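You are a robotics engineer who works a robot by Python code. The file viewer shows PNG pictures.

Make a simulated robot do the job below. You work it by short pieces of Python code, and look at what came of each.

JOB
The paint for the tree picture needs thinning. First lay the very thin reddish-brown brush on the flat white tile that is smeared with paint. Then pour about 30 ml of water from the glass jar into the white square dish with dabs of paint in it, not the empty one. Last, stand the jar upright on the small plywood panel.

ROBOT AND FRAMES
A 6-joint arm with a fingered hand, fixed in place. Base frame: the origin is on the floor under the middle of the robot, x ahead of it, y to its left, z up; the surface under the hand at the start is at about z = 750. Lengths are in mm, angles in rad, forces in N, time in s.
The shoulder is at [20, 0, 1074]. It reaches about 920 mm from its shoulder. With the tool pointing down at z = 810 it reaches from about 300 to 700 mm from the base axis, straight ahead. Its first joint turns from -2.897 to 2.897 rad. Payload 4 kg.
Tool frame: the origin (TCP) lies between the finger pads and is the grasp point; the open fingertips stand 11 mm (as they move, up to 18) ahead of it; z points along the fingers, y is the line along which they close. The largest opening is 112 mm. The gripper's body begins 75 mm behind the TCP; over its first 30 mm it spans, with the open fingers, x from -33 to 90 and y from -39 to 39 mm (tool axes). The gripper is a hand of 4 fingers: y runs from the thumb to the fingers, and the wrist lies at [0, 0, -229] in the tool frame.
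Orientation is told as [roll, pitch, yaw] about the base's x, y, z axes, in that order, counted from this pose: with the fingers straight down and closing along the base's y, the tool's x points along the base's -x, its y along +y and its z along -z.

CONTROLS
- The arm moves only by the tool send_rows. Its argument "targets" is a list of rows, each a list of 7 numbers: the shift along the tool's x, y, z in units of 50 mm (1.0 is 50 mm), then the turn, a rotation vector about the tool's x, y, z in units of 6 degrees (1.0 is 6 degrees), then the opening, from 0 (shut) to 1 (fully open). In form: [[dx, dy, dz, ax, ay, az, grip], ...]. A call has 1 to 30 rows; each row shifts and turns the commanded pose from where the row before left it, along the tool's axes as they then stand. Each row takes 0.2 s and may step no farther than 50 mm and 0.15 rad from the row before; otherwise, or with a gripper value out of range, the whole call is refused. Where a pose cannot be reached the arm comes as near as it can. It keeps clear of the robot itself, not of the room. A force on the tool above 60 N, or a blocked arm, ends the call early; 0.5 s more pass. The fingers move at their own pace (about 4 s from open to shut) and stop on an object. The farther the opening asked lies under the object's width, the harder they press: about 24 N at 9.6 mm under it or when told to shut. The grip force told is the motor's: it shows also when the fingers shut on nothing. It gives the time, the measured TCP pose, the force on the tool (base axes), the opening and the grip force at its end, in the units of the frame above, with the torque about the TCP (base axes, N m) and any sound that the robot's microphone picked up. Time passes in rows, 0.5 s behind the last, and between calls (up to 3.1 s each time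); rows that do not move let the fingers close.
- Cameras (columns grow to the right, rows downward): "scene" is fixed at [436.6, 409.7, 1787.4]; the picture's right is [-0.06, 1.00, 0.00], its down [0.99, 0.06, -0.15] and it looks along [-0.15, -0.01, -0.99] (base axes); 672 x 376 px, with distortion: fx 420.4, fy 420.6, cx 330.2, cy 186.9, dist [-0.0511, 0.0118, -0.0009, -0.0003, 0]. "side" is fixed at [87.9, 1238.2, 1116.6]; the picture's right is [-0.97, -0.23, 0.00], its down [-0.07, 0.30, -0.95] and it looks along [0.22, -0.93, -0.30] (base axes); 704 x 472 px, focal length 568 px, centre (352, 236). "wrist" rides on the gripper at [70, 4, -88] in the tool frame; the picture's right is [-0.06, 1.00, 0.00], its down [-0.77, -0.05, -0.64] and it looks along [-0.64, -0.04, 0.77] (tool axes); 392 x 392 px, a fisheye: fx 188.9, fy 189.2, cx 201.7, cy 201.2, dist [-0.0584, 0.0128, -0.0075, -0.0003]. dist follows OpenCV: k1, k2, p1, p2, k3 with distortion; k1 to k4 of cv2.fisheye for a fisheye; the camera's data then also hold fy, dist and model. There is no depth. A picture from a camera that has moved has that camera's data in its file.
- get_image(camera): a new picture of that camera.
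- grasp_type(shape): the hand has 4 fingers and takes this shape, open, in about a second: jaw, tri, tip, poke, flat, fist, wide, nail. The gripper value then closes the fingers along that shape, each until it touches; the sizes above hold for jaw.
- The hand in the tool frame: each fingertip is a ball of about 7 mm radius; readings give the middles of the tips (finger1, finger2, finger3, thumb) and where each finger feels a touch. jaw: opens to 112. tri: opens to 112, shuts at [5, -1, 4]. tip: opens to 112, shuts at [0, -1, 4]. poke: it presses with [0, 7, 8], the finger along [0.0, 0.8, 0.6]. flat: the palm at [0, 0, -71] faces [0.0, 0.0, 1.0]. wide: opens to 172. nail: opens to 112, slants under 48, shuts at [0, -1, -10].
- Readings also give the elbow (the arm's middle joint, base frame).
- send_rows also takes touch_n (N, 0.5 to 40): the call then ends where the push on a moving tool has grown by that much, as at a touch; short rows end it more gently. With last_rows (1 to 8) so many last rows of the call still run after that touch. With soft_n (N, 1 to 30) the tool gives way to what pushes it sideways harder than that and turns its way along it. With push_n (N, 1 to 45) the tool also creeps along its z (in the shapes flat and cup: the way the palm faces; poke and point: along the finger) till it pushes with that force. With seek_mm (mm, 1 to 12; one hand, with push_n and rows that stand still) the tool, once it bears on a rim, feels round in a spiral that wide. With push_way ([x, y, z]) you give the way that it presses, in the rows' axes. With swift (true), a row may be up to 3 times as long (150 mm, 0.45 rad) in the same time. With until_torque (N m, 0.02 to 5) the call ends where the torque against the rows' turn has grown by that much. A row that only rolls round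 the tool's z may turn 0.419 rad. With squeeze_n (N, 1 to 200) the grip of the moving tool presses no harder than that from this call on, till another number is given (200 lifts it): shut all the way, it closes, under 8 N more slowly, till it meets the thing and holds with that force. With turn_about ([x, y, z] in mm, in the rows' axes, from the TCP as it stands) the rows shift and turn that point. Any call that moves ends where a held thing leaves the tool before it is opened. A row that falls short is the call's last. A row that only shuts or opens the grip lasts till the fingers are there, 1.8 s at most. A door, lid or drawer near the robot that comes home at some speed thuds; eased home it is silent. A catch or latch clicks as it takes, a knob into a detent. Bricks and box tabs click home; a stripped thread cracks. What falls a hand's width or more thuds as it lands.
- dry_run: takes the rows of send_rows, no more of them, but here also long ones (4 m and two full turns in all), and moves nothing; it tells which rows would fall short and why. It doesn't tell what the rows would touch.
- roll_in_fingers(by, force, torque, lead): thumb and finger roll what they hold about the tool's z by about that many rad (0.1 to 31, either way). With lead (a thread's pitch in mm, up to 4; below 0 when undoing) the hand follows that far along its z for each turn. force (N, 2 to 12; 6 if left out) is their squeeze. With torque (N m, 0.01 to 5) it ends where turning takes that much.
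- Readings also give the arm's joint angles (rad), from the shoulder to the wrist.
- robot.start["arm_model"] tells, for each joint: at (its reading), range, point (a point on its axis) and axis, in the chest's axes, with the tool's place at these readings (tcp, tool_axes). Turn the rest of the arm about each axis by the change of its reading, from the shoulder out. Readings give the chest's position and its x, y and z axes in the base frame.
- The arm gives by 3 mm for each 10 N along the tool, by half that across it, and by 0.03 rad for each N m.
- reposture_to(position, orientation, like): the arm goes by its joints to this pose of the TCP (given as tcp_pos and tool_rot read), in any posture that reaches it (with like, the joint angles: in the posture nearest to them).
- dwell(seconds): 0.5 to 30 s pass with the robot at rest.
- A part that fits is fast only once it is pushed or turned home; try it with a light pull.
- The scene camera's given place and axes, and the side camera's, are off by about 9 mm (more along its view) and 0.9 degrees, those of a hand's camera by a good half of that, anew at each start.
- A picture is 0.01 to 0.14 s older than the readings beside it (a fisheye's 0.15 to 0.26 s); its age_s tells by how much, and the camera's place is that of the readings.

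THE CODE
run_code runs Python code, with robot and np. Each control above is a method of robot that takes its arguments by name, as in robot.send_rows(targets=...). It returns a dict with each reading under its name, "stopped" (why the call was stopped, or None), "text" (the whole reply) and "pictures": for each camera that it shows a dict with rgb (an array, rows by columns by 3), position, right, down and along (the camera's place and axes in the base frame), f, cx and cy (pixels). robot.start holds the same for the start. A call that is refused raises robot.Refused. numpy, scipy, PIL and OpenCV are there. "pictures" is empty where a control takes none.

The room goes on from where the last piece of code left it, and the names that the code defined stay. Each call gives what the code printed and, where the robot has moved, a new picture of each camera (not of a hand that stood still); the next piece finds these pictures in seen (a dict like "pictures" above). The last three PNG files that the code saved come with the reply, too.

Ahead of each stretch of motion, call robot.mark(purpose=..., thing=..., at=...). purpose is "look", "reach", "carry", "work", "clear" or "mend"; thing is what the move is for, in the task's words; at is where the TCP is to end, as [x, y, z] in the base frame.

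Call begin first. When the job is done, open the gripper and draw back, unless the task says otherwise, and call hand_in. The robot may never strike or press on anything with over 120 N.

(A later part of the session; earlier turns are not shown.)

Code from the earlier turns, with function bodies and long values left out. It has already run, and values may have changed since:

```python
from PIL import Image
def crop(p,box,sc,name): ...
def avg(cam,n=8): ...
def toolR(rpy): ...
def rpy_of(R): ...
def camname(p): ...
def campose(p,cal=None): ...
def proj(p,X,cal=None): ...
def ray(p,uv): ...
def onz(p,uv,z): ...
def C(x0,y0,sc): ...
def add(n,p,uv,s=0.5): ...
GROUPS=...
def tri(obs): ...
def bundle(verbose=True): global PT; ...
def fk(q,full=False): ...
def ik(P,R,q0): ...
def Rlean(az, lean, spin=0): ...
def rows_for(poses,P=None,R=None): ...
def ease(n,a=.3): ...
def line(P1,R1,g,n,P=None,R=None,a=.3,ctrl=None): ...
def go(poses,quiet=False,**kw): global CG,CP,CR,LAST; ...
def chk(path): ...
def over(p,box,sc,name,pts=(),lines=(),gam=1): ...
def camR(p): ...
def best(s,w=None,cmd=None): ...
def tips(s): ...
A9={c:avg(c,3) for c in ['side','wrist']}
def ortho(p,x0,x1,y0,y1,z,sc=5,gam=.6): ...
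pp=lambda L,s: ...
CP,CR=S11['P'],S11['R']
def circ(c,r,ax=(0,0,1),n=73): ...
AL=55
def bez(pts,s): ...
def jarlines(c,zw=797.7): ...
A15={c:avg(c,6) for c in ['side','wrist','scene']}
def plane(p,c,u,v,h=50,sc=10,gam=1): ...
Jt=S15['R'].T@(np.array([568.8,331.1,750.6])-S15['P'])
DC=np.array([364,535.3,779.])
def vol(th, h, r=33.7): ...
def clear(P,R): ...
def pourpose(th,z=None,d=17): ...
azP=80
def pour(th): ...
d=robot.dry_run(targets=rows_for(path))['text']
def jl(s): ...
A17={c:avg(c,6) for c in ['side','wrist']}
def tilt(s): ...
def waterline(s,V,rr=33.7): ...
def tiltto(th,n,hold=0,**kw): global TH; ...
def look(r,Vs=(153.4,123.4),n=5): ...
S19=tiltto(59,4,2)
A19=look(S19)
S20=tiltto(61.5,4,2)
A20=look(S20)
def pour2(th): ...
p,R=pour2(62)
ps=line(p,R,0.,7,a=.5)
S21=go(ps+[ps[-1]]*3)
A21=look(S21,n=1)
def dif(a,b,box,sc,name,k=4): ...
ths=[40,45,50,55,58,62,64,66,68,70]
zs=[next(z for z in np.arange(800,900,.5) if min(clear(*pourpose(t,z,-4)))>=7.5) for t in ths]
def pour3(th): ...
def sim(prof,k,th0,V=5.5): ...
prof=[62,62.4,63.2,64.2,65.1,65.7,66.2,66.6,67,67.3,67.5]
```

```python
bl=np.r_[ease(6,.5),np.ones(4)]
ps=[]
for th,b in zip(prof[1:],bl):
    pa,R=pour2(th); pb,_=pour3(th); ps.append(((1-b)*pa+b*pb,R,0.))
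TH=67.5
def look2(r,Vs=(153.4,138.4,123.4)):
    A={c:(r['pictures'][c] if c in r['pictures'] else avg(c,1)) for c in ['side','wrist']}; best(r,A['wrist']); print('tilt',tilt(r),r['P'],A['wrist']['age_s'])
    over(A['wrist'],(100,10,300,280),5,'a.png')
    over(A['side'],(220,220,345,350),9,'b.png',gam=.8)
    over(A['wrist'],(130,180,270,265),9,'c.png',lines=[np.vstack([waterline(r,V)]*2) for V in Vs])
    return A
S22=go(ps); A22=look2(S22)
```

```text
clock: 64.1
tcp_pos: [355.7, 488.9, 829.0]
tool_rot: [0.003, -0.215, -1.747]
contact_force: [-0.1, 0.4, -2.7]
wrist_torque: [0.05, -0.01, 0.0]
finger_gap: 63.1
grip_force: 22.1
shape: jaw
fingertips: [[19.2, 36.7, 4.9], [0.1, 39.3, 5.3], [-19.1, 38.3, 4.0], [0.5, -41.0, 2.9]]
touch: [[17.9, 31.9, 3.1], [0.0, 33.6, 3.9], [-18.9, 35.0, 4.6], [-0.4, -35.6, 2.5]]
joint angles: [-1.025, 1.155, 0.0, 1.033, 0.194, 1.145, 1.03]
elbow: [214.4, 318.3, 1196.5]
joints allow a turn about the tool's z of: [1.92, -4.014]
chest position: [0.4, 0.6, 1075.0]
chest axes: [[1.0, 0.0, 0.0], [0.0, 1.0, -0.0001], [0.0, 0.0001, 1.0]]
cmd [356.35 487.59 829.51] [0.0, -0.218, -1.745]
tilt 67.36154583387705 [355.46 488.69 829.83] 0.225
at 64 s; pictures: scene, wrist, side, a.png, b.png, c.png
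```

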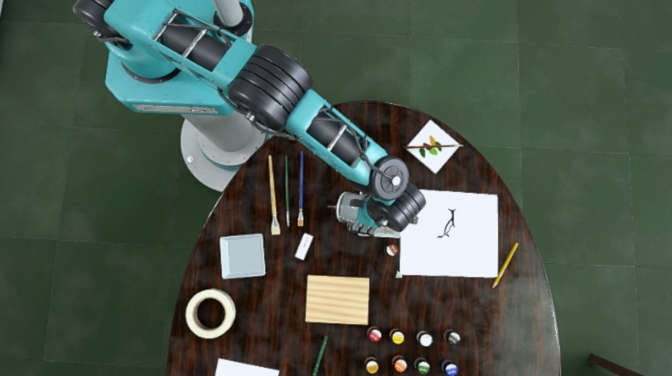

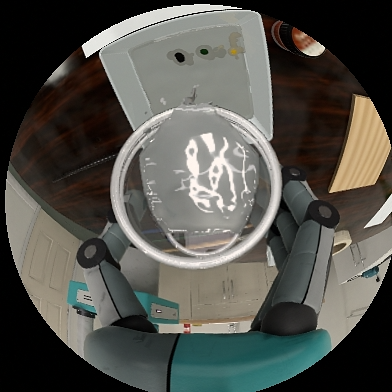

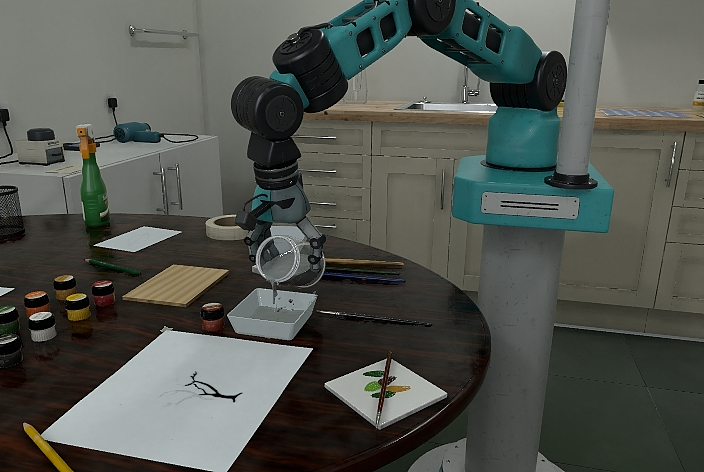

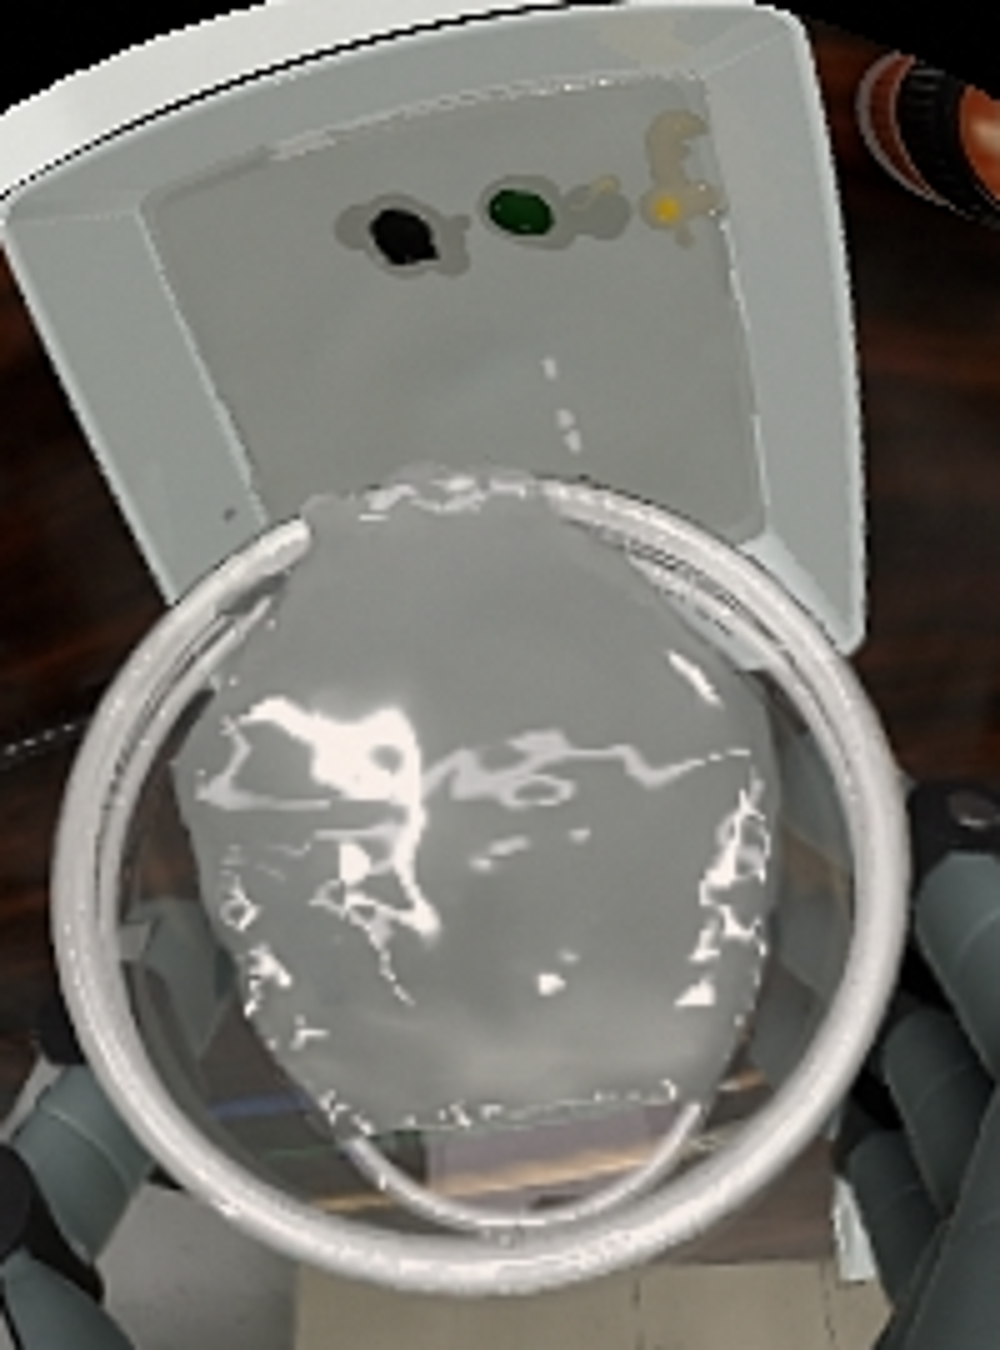

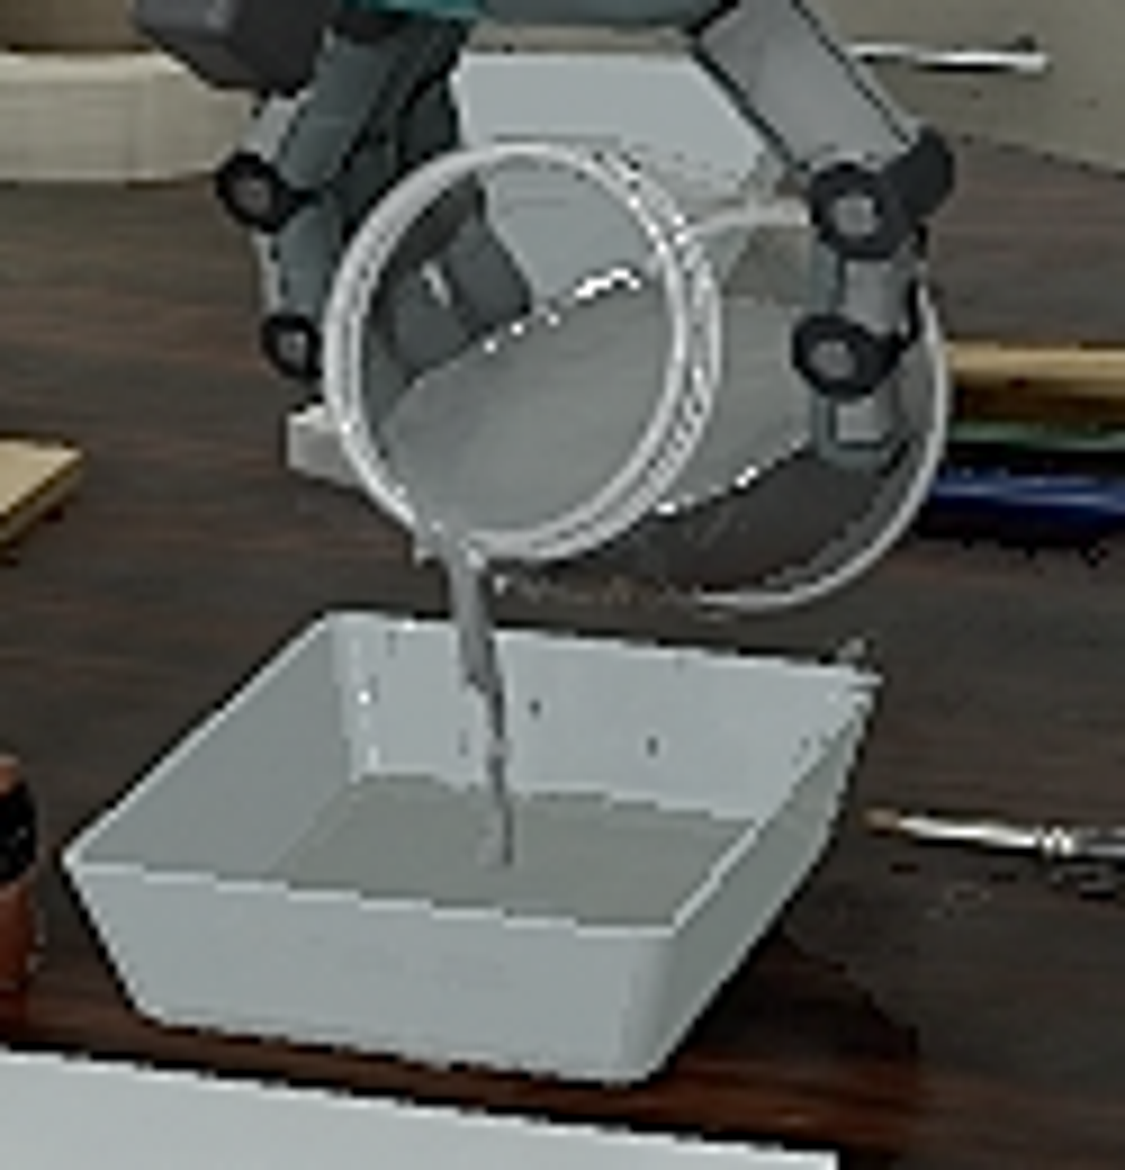

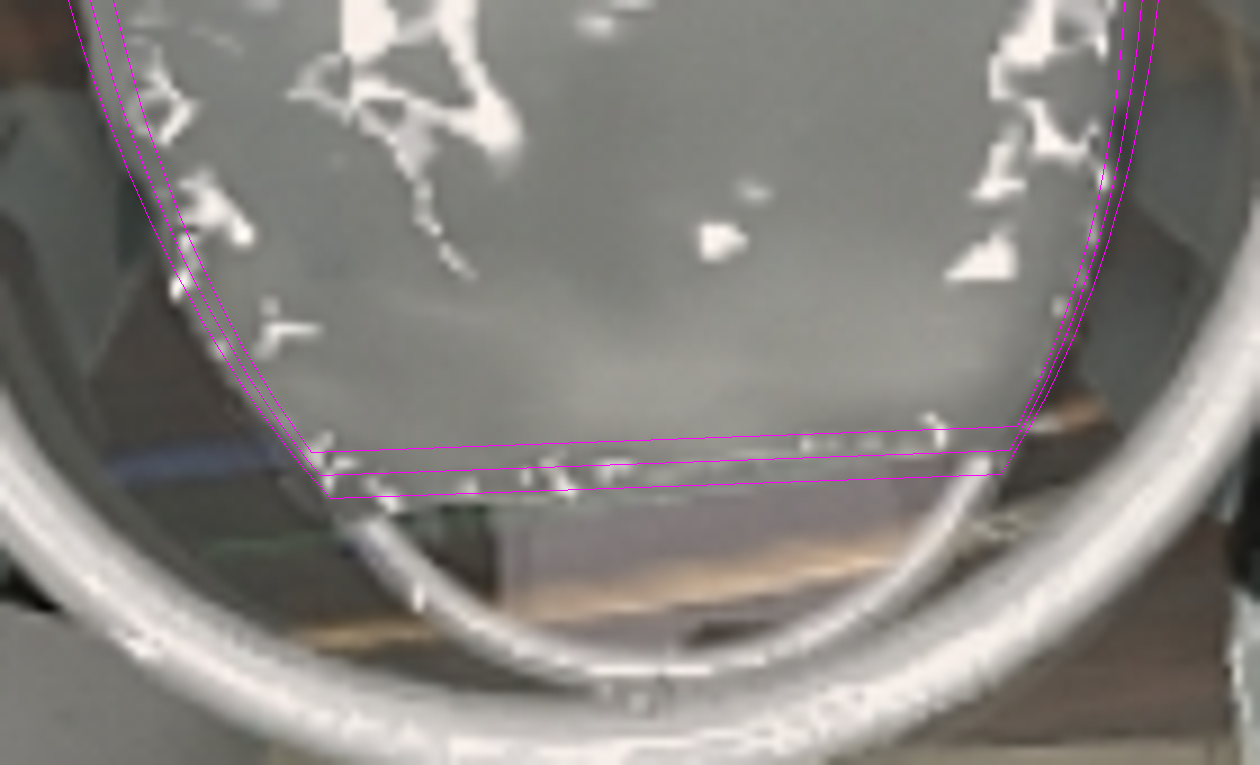

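```python
g=robot.get_image(camera='wrist'); t=g.get('clock'); print('clock',t)
if t is None:
    t=go([(CP,CR,0.)],quiet=True)['clock']; print('clock',t)
nh=int(max(0,round((66.2-t)/.2)))
ps=[(CP,CR,0.)]*nh+[pour3(th)+(0.,) for th in [66,63,59.5,56,52.7,49.8,47.5,46,45.2,45]]
TH=45
S23=go(ps)
over(g['pictures']['wrist'],(100,10,300,280),5,'c.png')
S24=robot.dwell(seconds=5); print(S24['text'])
A24={c:avg(c,6) for c in ['side','wrist']}; best(S24,A24['wrist']); print(tilt(S24))
over(A24['wrist'],(100,10,300,280),5,'a.png',lines=[waterline(S24,153.4),waterline(S24,123.4)])
over(A24['side'],(220,205,345,345),8,'b.png',lines=[waterline(S24,153.4),waterline(S24,123.4)],gam=.7)
```

```text
clock None
clock 68.2
clock: 70.6
tcp_pos: [354.7, 485.7, 845.0]
tool_rot: [-0.004, 0.172, -1.746]
contact_force: [-0.4, -1.4, -2.4]
wrist_torque: [0.0, -0.03, -0.04]
finger_gap: 63.1
grip_force: 21.9
shape: jaw
fingertips: [[19.2, 36.7, 4.9], [0.1, 39.3, 5.3], [-19.1, 38.3, 4.0], [0.5, -41.0, 2.9]]
touch: [[18.1, 32.0, 3.2], [0.1, 34.1, 4.5], [-19.2, 33.9, 4.9], [-0.5, -35.5, 3.3]]
joint angles: [-0.925, 0.925, 0.0, 1.518, -0.094, 0.543, 1.155]
elbow: [220.4, 264.2, 1277.4]
joints allow a turn about the tool's z of: [1.745, -4.014]
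chest position: [0.4, 0.6, 1075.0]
chest axes: [[1.0, 0.0, 0.0], [0.0, 1.0, -0.0001], [0.0, 0.0001, 1.0]]
cmd [356.15 486.47 845.84] [0.0, 0.175, -1.745]
clock: 76.0
tcp_pos: [354.9, 485.7, 845.2]
tool_rot: [-0.004, 0.172, -1.746]
contact_force: [0.5, 0.3, -3.0]
mean force: [0.08, 0.18, -2.86]
wrist_torque: [0.08, 0.02, -0.01]
finger_gap: 62.8
grip_force: 22.3
shape: jaw
fingertips: [[18.7, 37.1, 4.6], [-0.7, 37.4, 3.5], [-19.1, 38.3, 4.0], [0.5, -41.0, 2.9]]
touch: [[18.3, 32.4, 2.6], [0.3, 34.1, 3.7], [-18.1, 34.0, 4.7], [0.3, -36.0, 2.5]]
joint angles: [-0.925, 0.925, 0.0, 1.518, -0.094, 0.543, 1.155]
elbow: [220.4, 264.2, 1277.4]
chest position: [0.4, 0.5, 1075.0]
chest axes: [[1.0, 0.0, 0.0], [0.0, 1.0, 0.0], [0.0, 0.0, 1.0]]
45.21662921780663
at 76 s; pictures: scene, wrist, side, c.png, a.png, b.png
```

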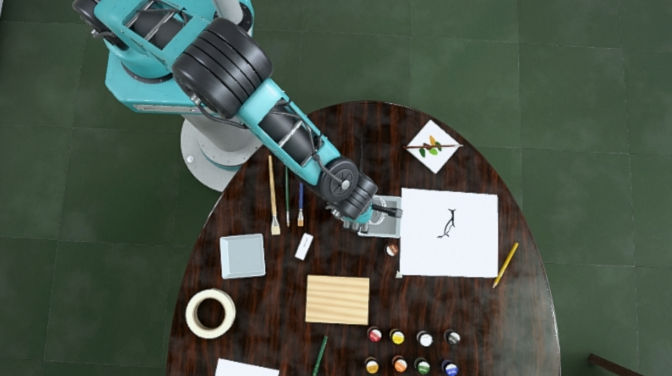

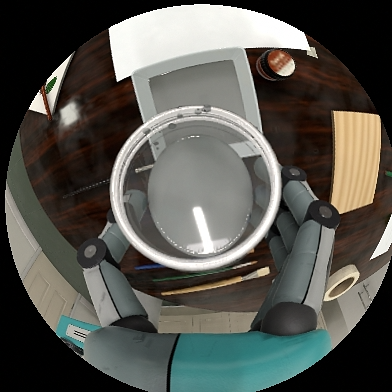

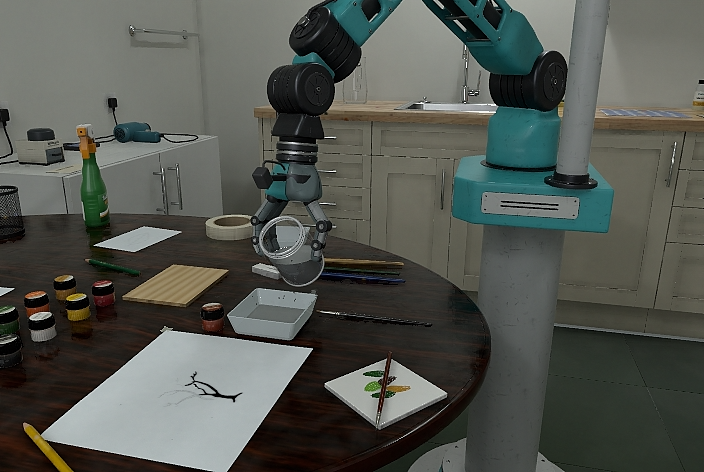

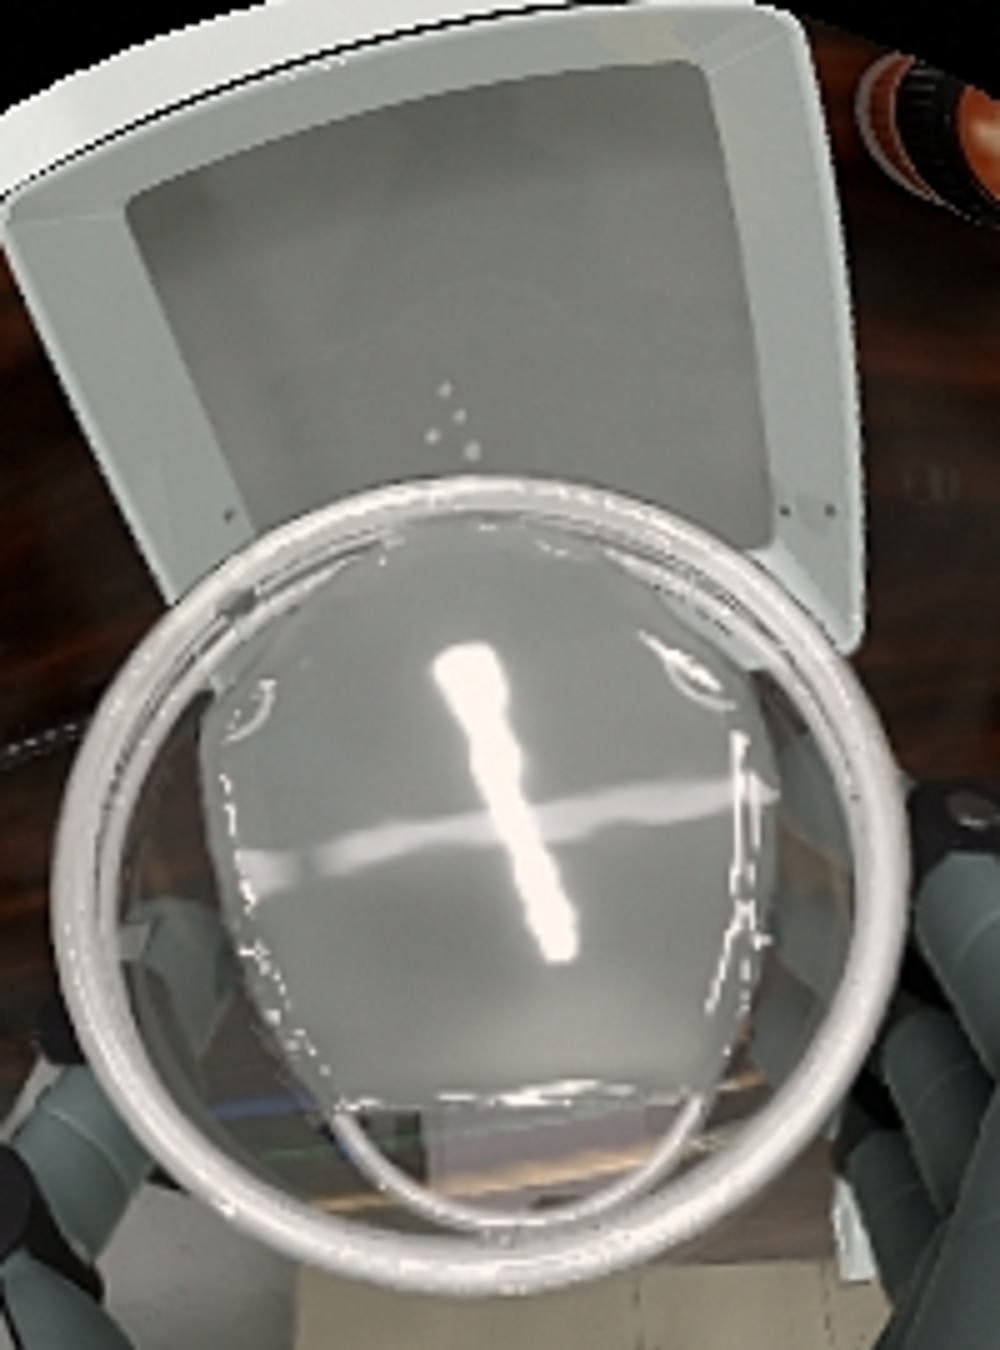

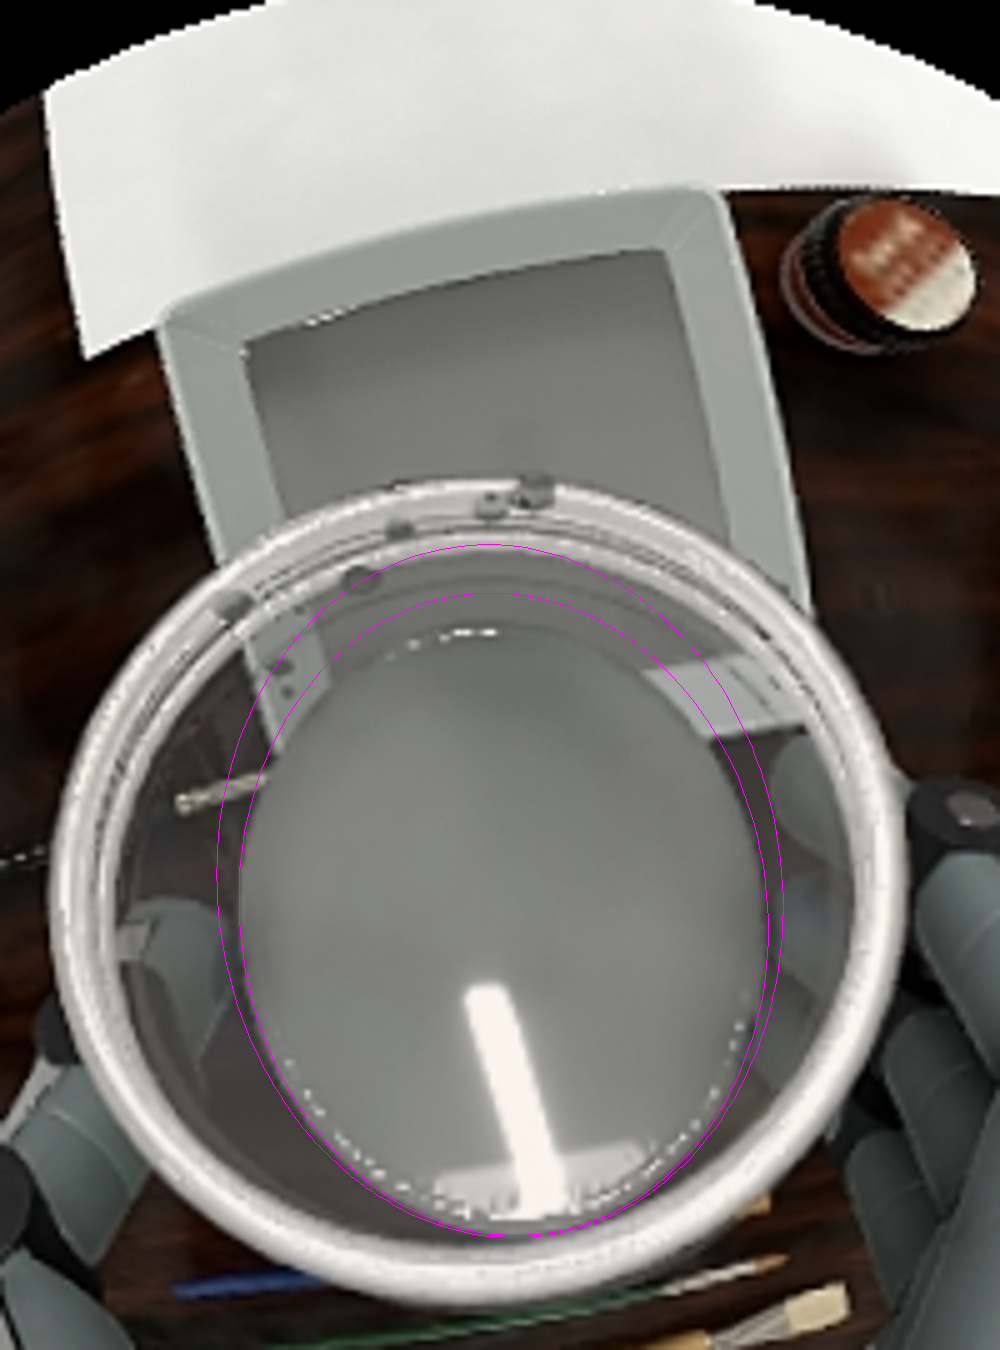

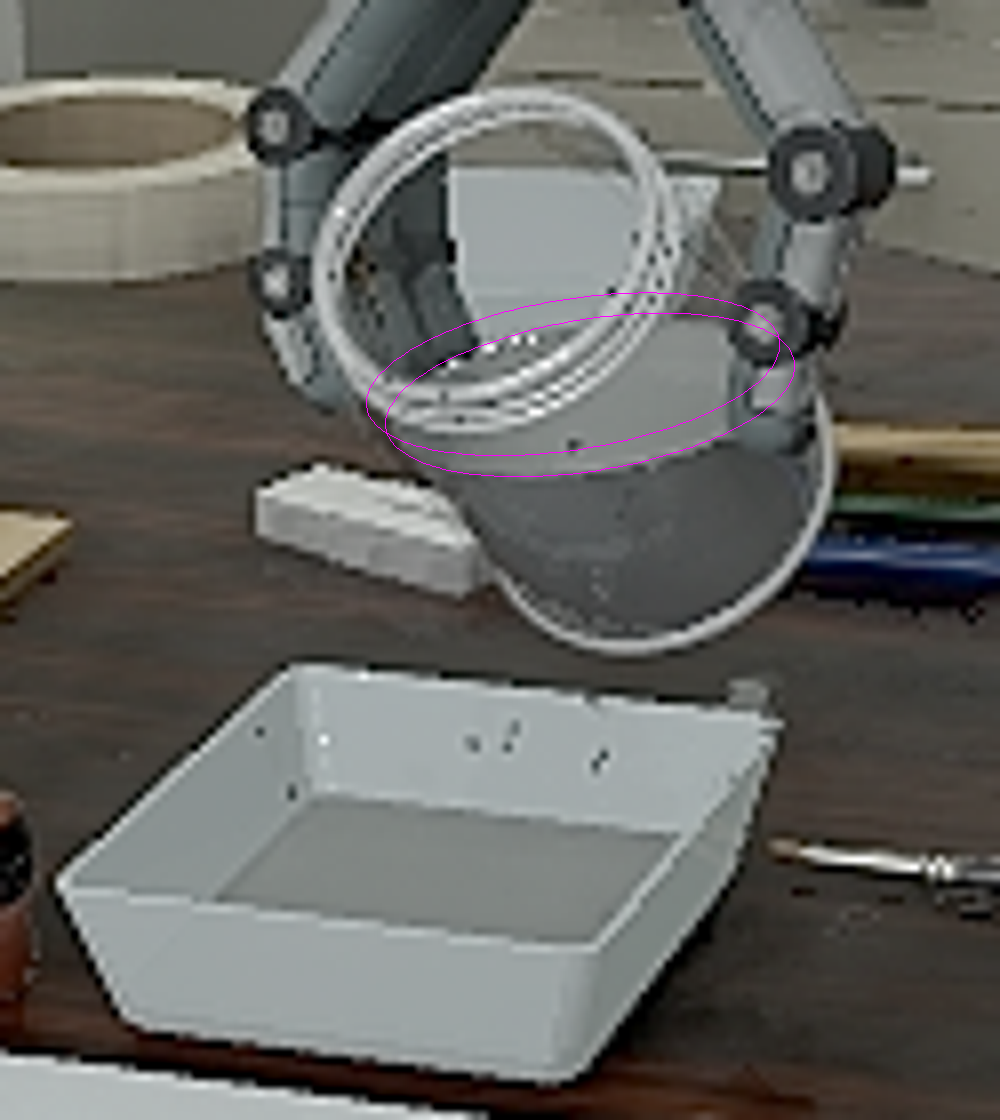

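```python
wg=g['pictures']['wrist']; best(dict(S22),wg)
def grid(im,h,sc):
    im=im.copy()
    for v in (-40,40):
        k=int((h+v)*sc); im[k,::6]=(255,0,255); im[::6,k]=(255,0,255)
    return im
f=lambda p,z: grid(plane(p,[DC[0],DC[1],z],[0,1,0],[1,0,0],55,6),55,6)
Image.fromarray(np.vstack([np.hstack([f(A17['wrist'],752.5),f(A17['side'],752.5)]),np.hstack([f(A9['wrist'],752.5),f(A21['wrist'],752.5)])])).save('a.png')
Image.fromarray(np.vstack([np.hstack([f(A24['wrist'],757.3),f(A24['side'],757.3)]),np.hstack([f(seen['scene'],757.3),f(wg,757.3)])])).save('b.png')
dif(seen['scene'],A15['scene'],(300,180,420,250),9,'c.png')
print(onz(A24['side'],C(220,205,8)(750,690),751.5))
```

```text
[344.8  412.57 751.5 ]
at 76 s; pictures: a.png, b.png, c.png
```

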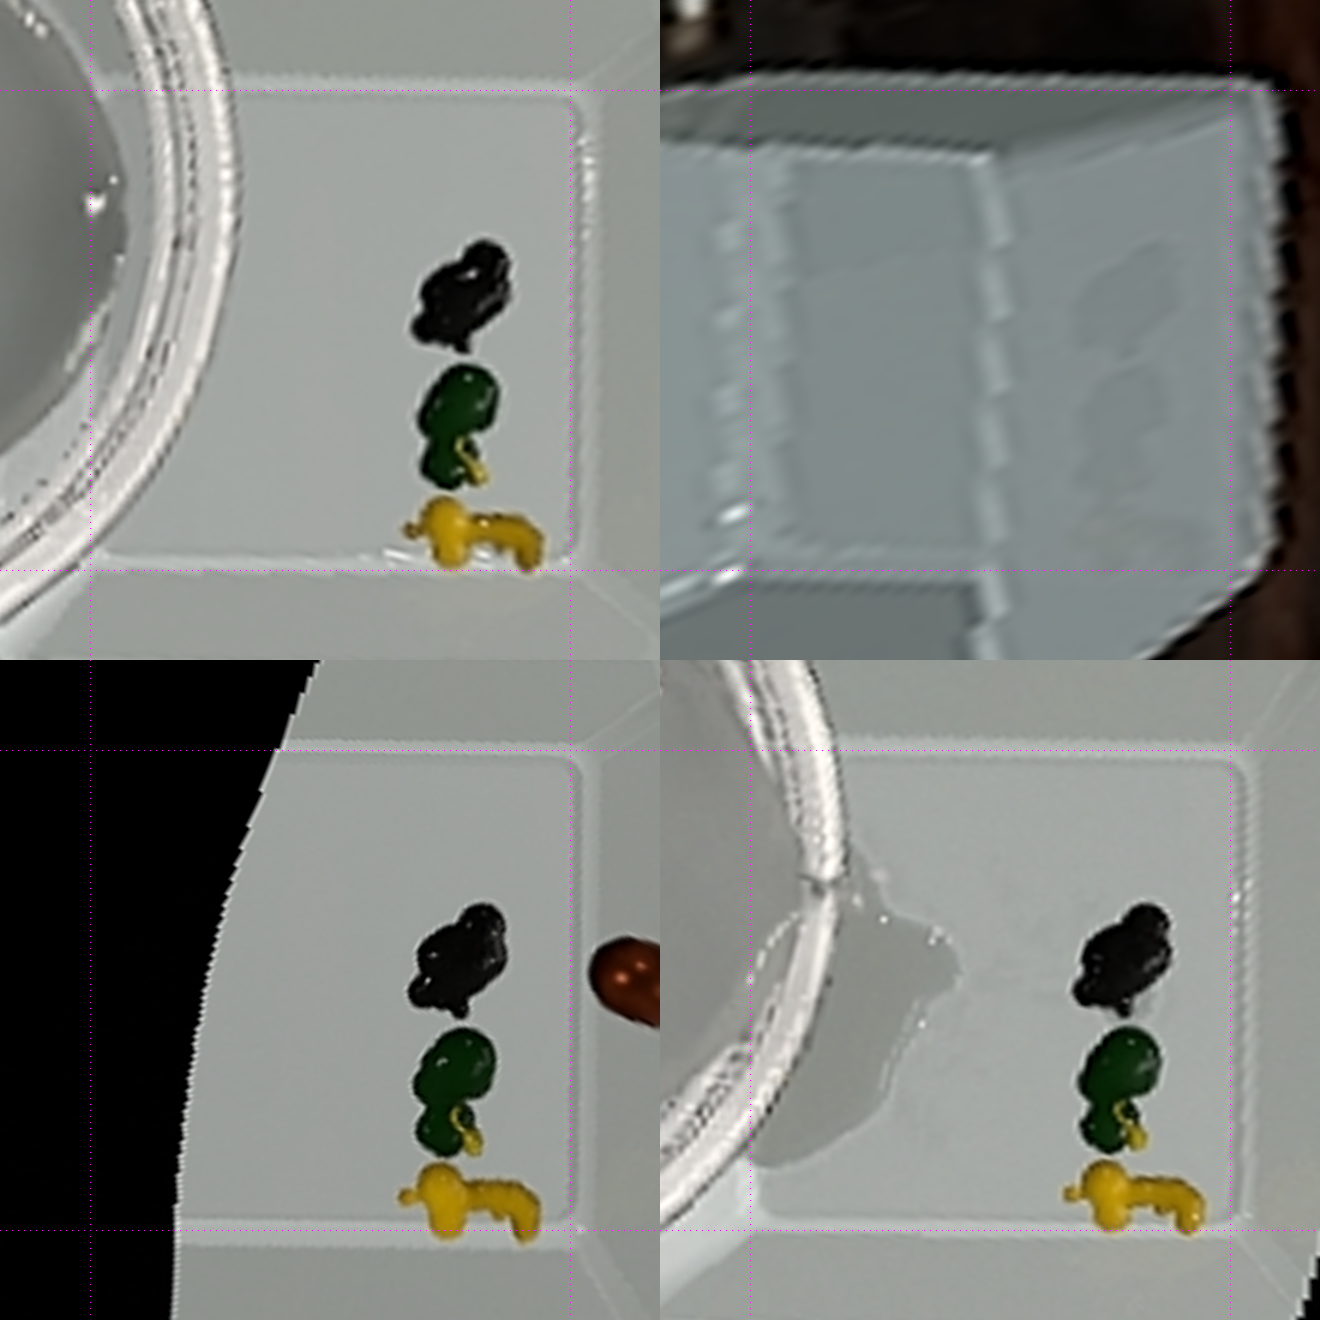

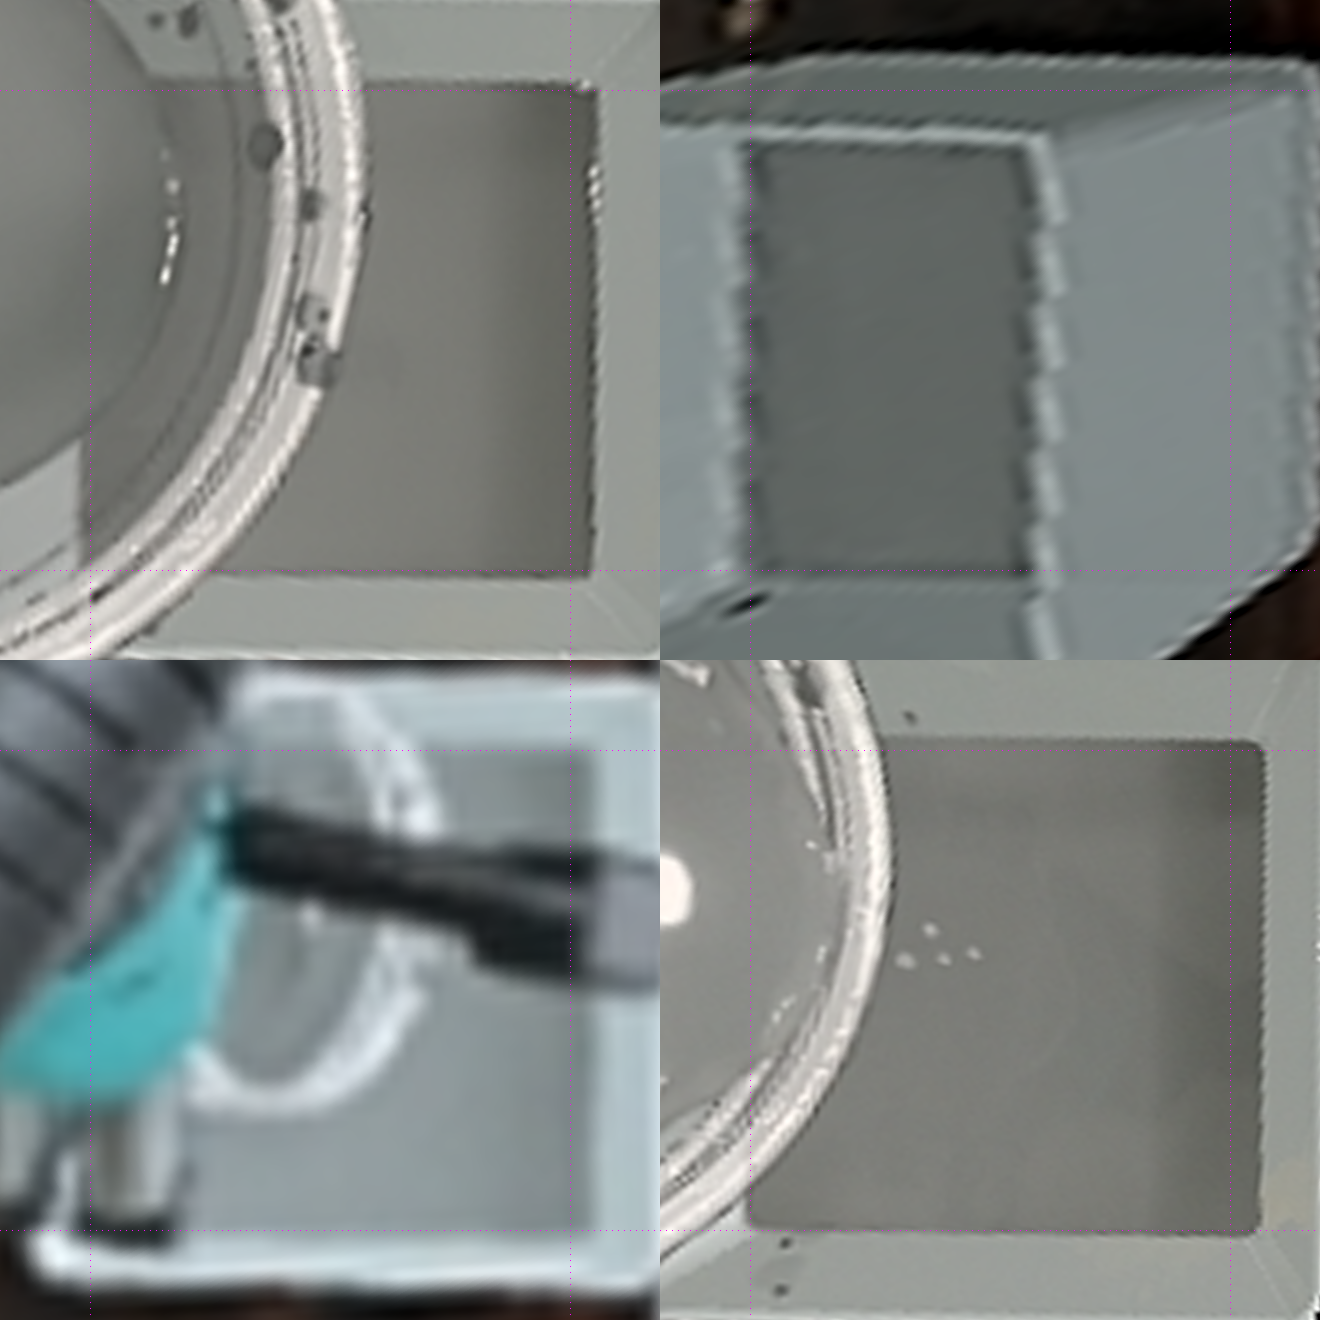

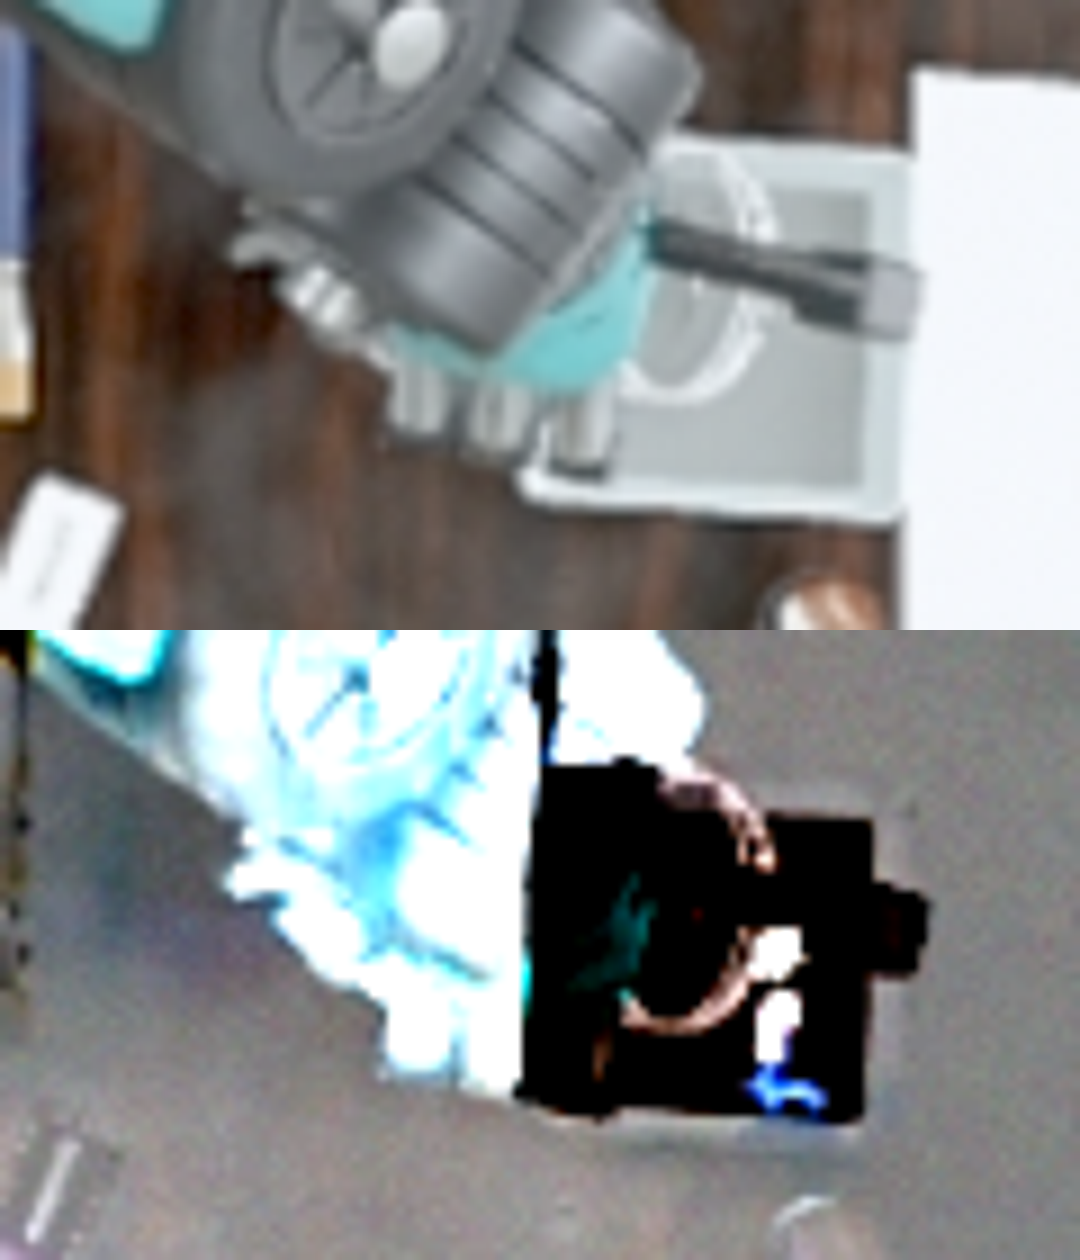

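```python
PC=np.mean([PT[n] for n in GROUPS['pan']],0); print(PC)
azF=39; RF=Rlean(azF,AL,180); PF=PC-RF@Jt; hov=PF+[0,0,10]
Ps=CP.copy(); path=[]
for s in ease(22,.35):
    path.append((bez([Ps,Ps+[25,-25,30],hov+[-10,0,55],hov],s),Rlean(azP+(azF-azP)*s,AL-45*(1-s)**1.4,180),0.))
print(chk(path),[tuple(map(float,clear(p,R))) for p,R,g_ in path[::2]])
assert min(min(clear(p,R)) for p,R,g_ in path)>7
d=robot.dry_run(targets=rows_for(path))['text']; print(d); assert 'every row' in d
robot.mark(purpose='carry',thing='glass jar',at=PF.tolist())
S25=go(path)
A25={c:avg(c,3) for c in ['side','wrist','scene']}; print(best(S25,A25['wrist'])[0],tilt(S25))
over(A25['wrist'],(0,0,392,392),3,'a.png',[PT[n] for n in GROUPS['pan']],lines=jl(S25)+[waterline(S25,123.4)])
over(A25['side'],(130,200,260,320),8,'b.png',lines=jl(S25)+[waterline(S25,123.4)],gam=.7)
dif(A25['scene'],A15['scene'],(300,180,420,250),9,'c.png')
```

```text
[570.19 441.65 755.84]
code43:6: RuntimeWarning: invalid value encountered in scalar power
  path.append((bez([Ps,Ps+[25,-25,30],hov+[-10,0,55],hov],s),Rlean(azP+(azF-azP)*s,AL-45*(1-s)**1.4,180),0.))
numpy/linalg/_linalg.py:2431: RuntimeWarning: invalid value encountered in det
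  r = _umath_linalg.det(a, signature=signature)
Traceback (most recent call last):
  File "code43", line 7, in <module>
    print(chk(path),[tuple(map(float,clear(p,R))) for p,R,g_ in path[::2]])
          ~~~^^^^^^
  File "code7", line 3, in chk
    a=np.array(rows_for(path)); return len(a),np.linalg.norm(a[:,:3],axis=1).max()*50,np.radians(np.linalg.norm(a[:,3:6],axis=1).max()*6)
               ~~~~~~~~^^^^^^
  File "code6", line 7, in rows_for
    rows.append([float(v) for v in np.r_[R.T@(p-P)/50,np.degrees(Rot.from_matrix(R.T@r).as_rotvec())/6,g]]); P,R=np.array(p),r
                                                                 ~~~~~~~~~~~~~~~^^^^^^^
numpy.linalg.LinAlgError: SVD did not converge
at 76 s; pictures: none, as the robot has not moved
```

```python
path=[]
for s in np.clip(ease(22,.35),0,1):
    path.append((bez([Ps,Ps+[25,-25,30],hov+[-10,0,55],hov],s),Rlean(azP+(azF-azP)*s,AL-45*(1-s)**1.4,180),0.))
print(chk(path),[tuple(map(float,clear(p,R))) for p,R,g_ in path[::2]])
assert min(min(clear(p,R)) for p,R,g_ in path)>7
d=robot.dry_run(targets=rows_for(path))['text']; print(d); assert 'every row' in d
robot.mark(purpose='carry',thing='glass jar',at=PF.tolist())
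S25=go(path)
A25={c:avg(c,3) for c in ['side','wrist','scene']}; print(best(S25,A25['wrist'])[0],tilt(S25))
over(A25['wrist'],(0,0,392,392),3,'a.png',[PT[n] for n in GROUPS['pan']],lines=jl(S25)+[waterline(S25,123.4)])
over(A25['side'],(130,200,260,320),8,'b.png',lines=jl(S25)+[waterline(S25,123.4)],gam=.7)
dif(A25['scene'],A15['scene'],(300,180,420,250),9,'c.png')
```

```text
(22, np.float64(20.946945148258735), np.float64(0.0825030679267113)) [(8.0, 34.5, 80.5), (10.3, 37.3, 82.0), (14.9, 42.4, 82.8), (20.8, 48.4, 80.2), (26.3, 53.0, 75.3), (41.5, 53.7, 76.0), (67.9, 50.0, 87.7), (96.2, 41.4, 105.3), (114.2, 30.7, 118.1), (122.2, 21.3, 123.8), (124.3, 15.9, 125.3)]
every row is in reach
fingertips at the last pose, as now bent (base frame): [[604.0, 422.0, 828.0], [596.0, 414.0, 812.0], [588.0, 408.0, 797.0], [546.0, 475.0, 813.0]]
clock: 80.7
tcp_pos: [570.0, 441.0, 814.1]
tool_rot: [-0.002, 0.963, -2.456]
contact_force: [0.0, -0.5, -2.7]
wrist_torque: [0.02, 0.02, 0.01]
finger_gap: 62.8
grip_force: 22.2
shape: jaw
fingertips: [[18.7, 37.1, 4.6], [-0.7, 37.4, 3.5], [-19.1, 38.3, 4.0], [0.5, -41.0, 2.9]]
touch: [[17.9, 33.0, 1.9], [-0.2, 33.9, 4.8], [-19.2, 34.0, 4.8], [0.0, -35.6, 3.0]]
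joint angles: [-0.668, 1.122, 0.0, 1.621, -0.017, -0.567, 1.553]
elbow: [304.8, 227.1, 1208.9]
joints allow a turn about the tool's z of: [1.396, -4.538]
chest position: [0.5, 0.5, 1075.0]
chest axes: [[1.0, 0.0, -0.0001], [0.0, 1.0, 0.0], [0.0001, 0.0, 1.0]]
cmd [570.04 440.74 814.97] [0.0, 0.96, -2.461]
[570.8  441.18 815.31] 0.1606319926606626
at 81 s; pictures: scene, wrist, side, a.png, b.png, c.png
```

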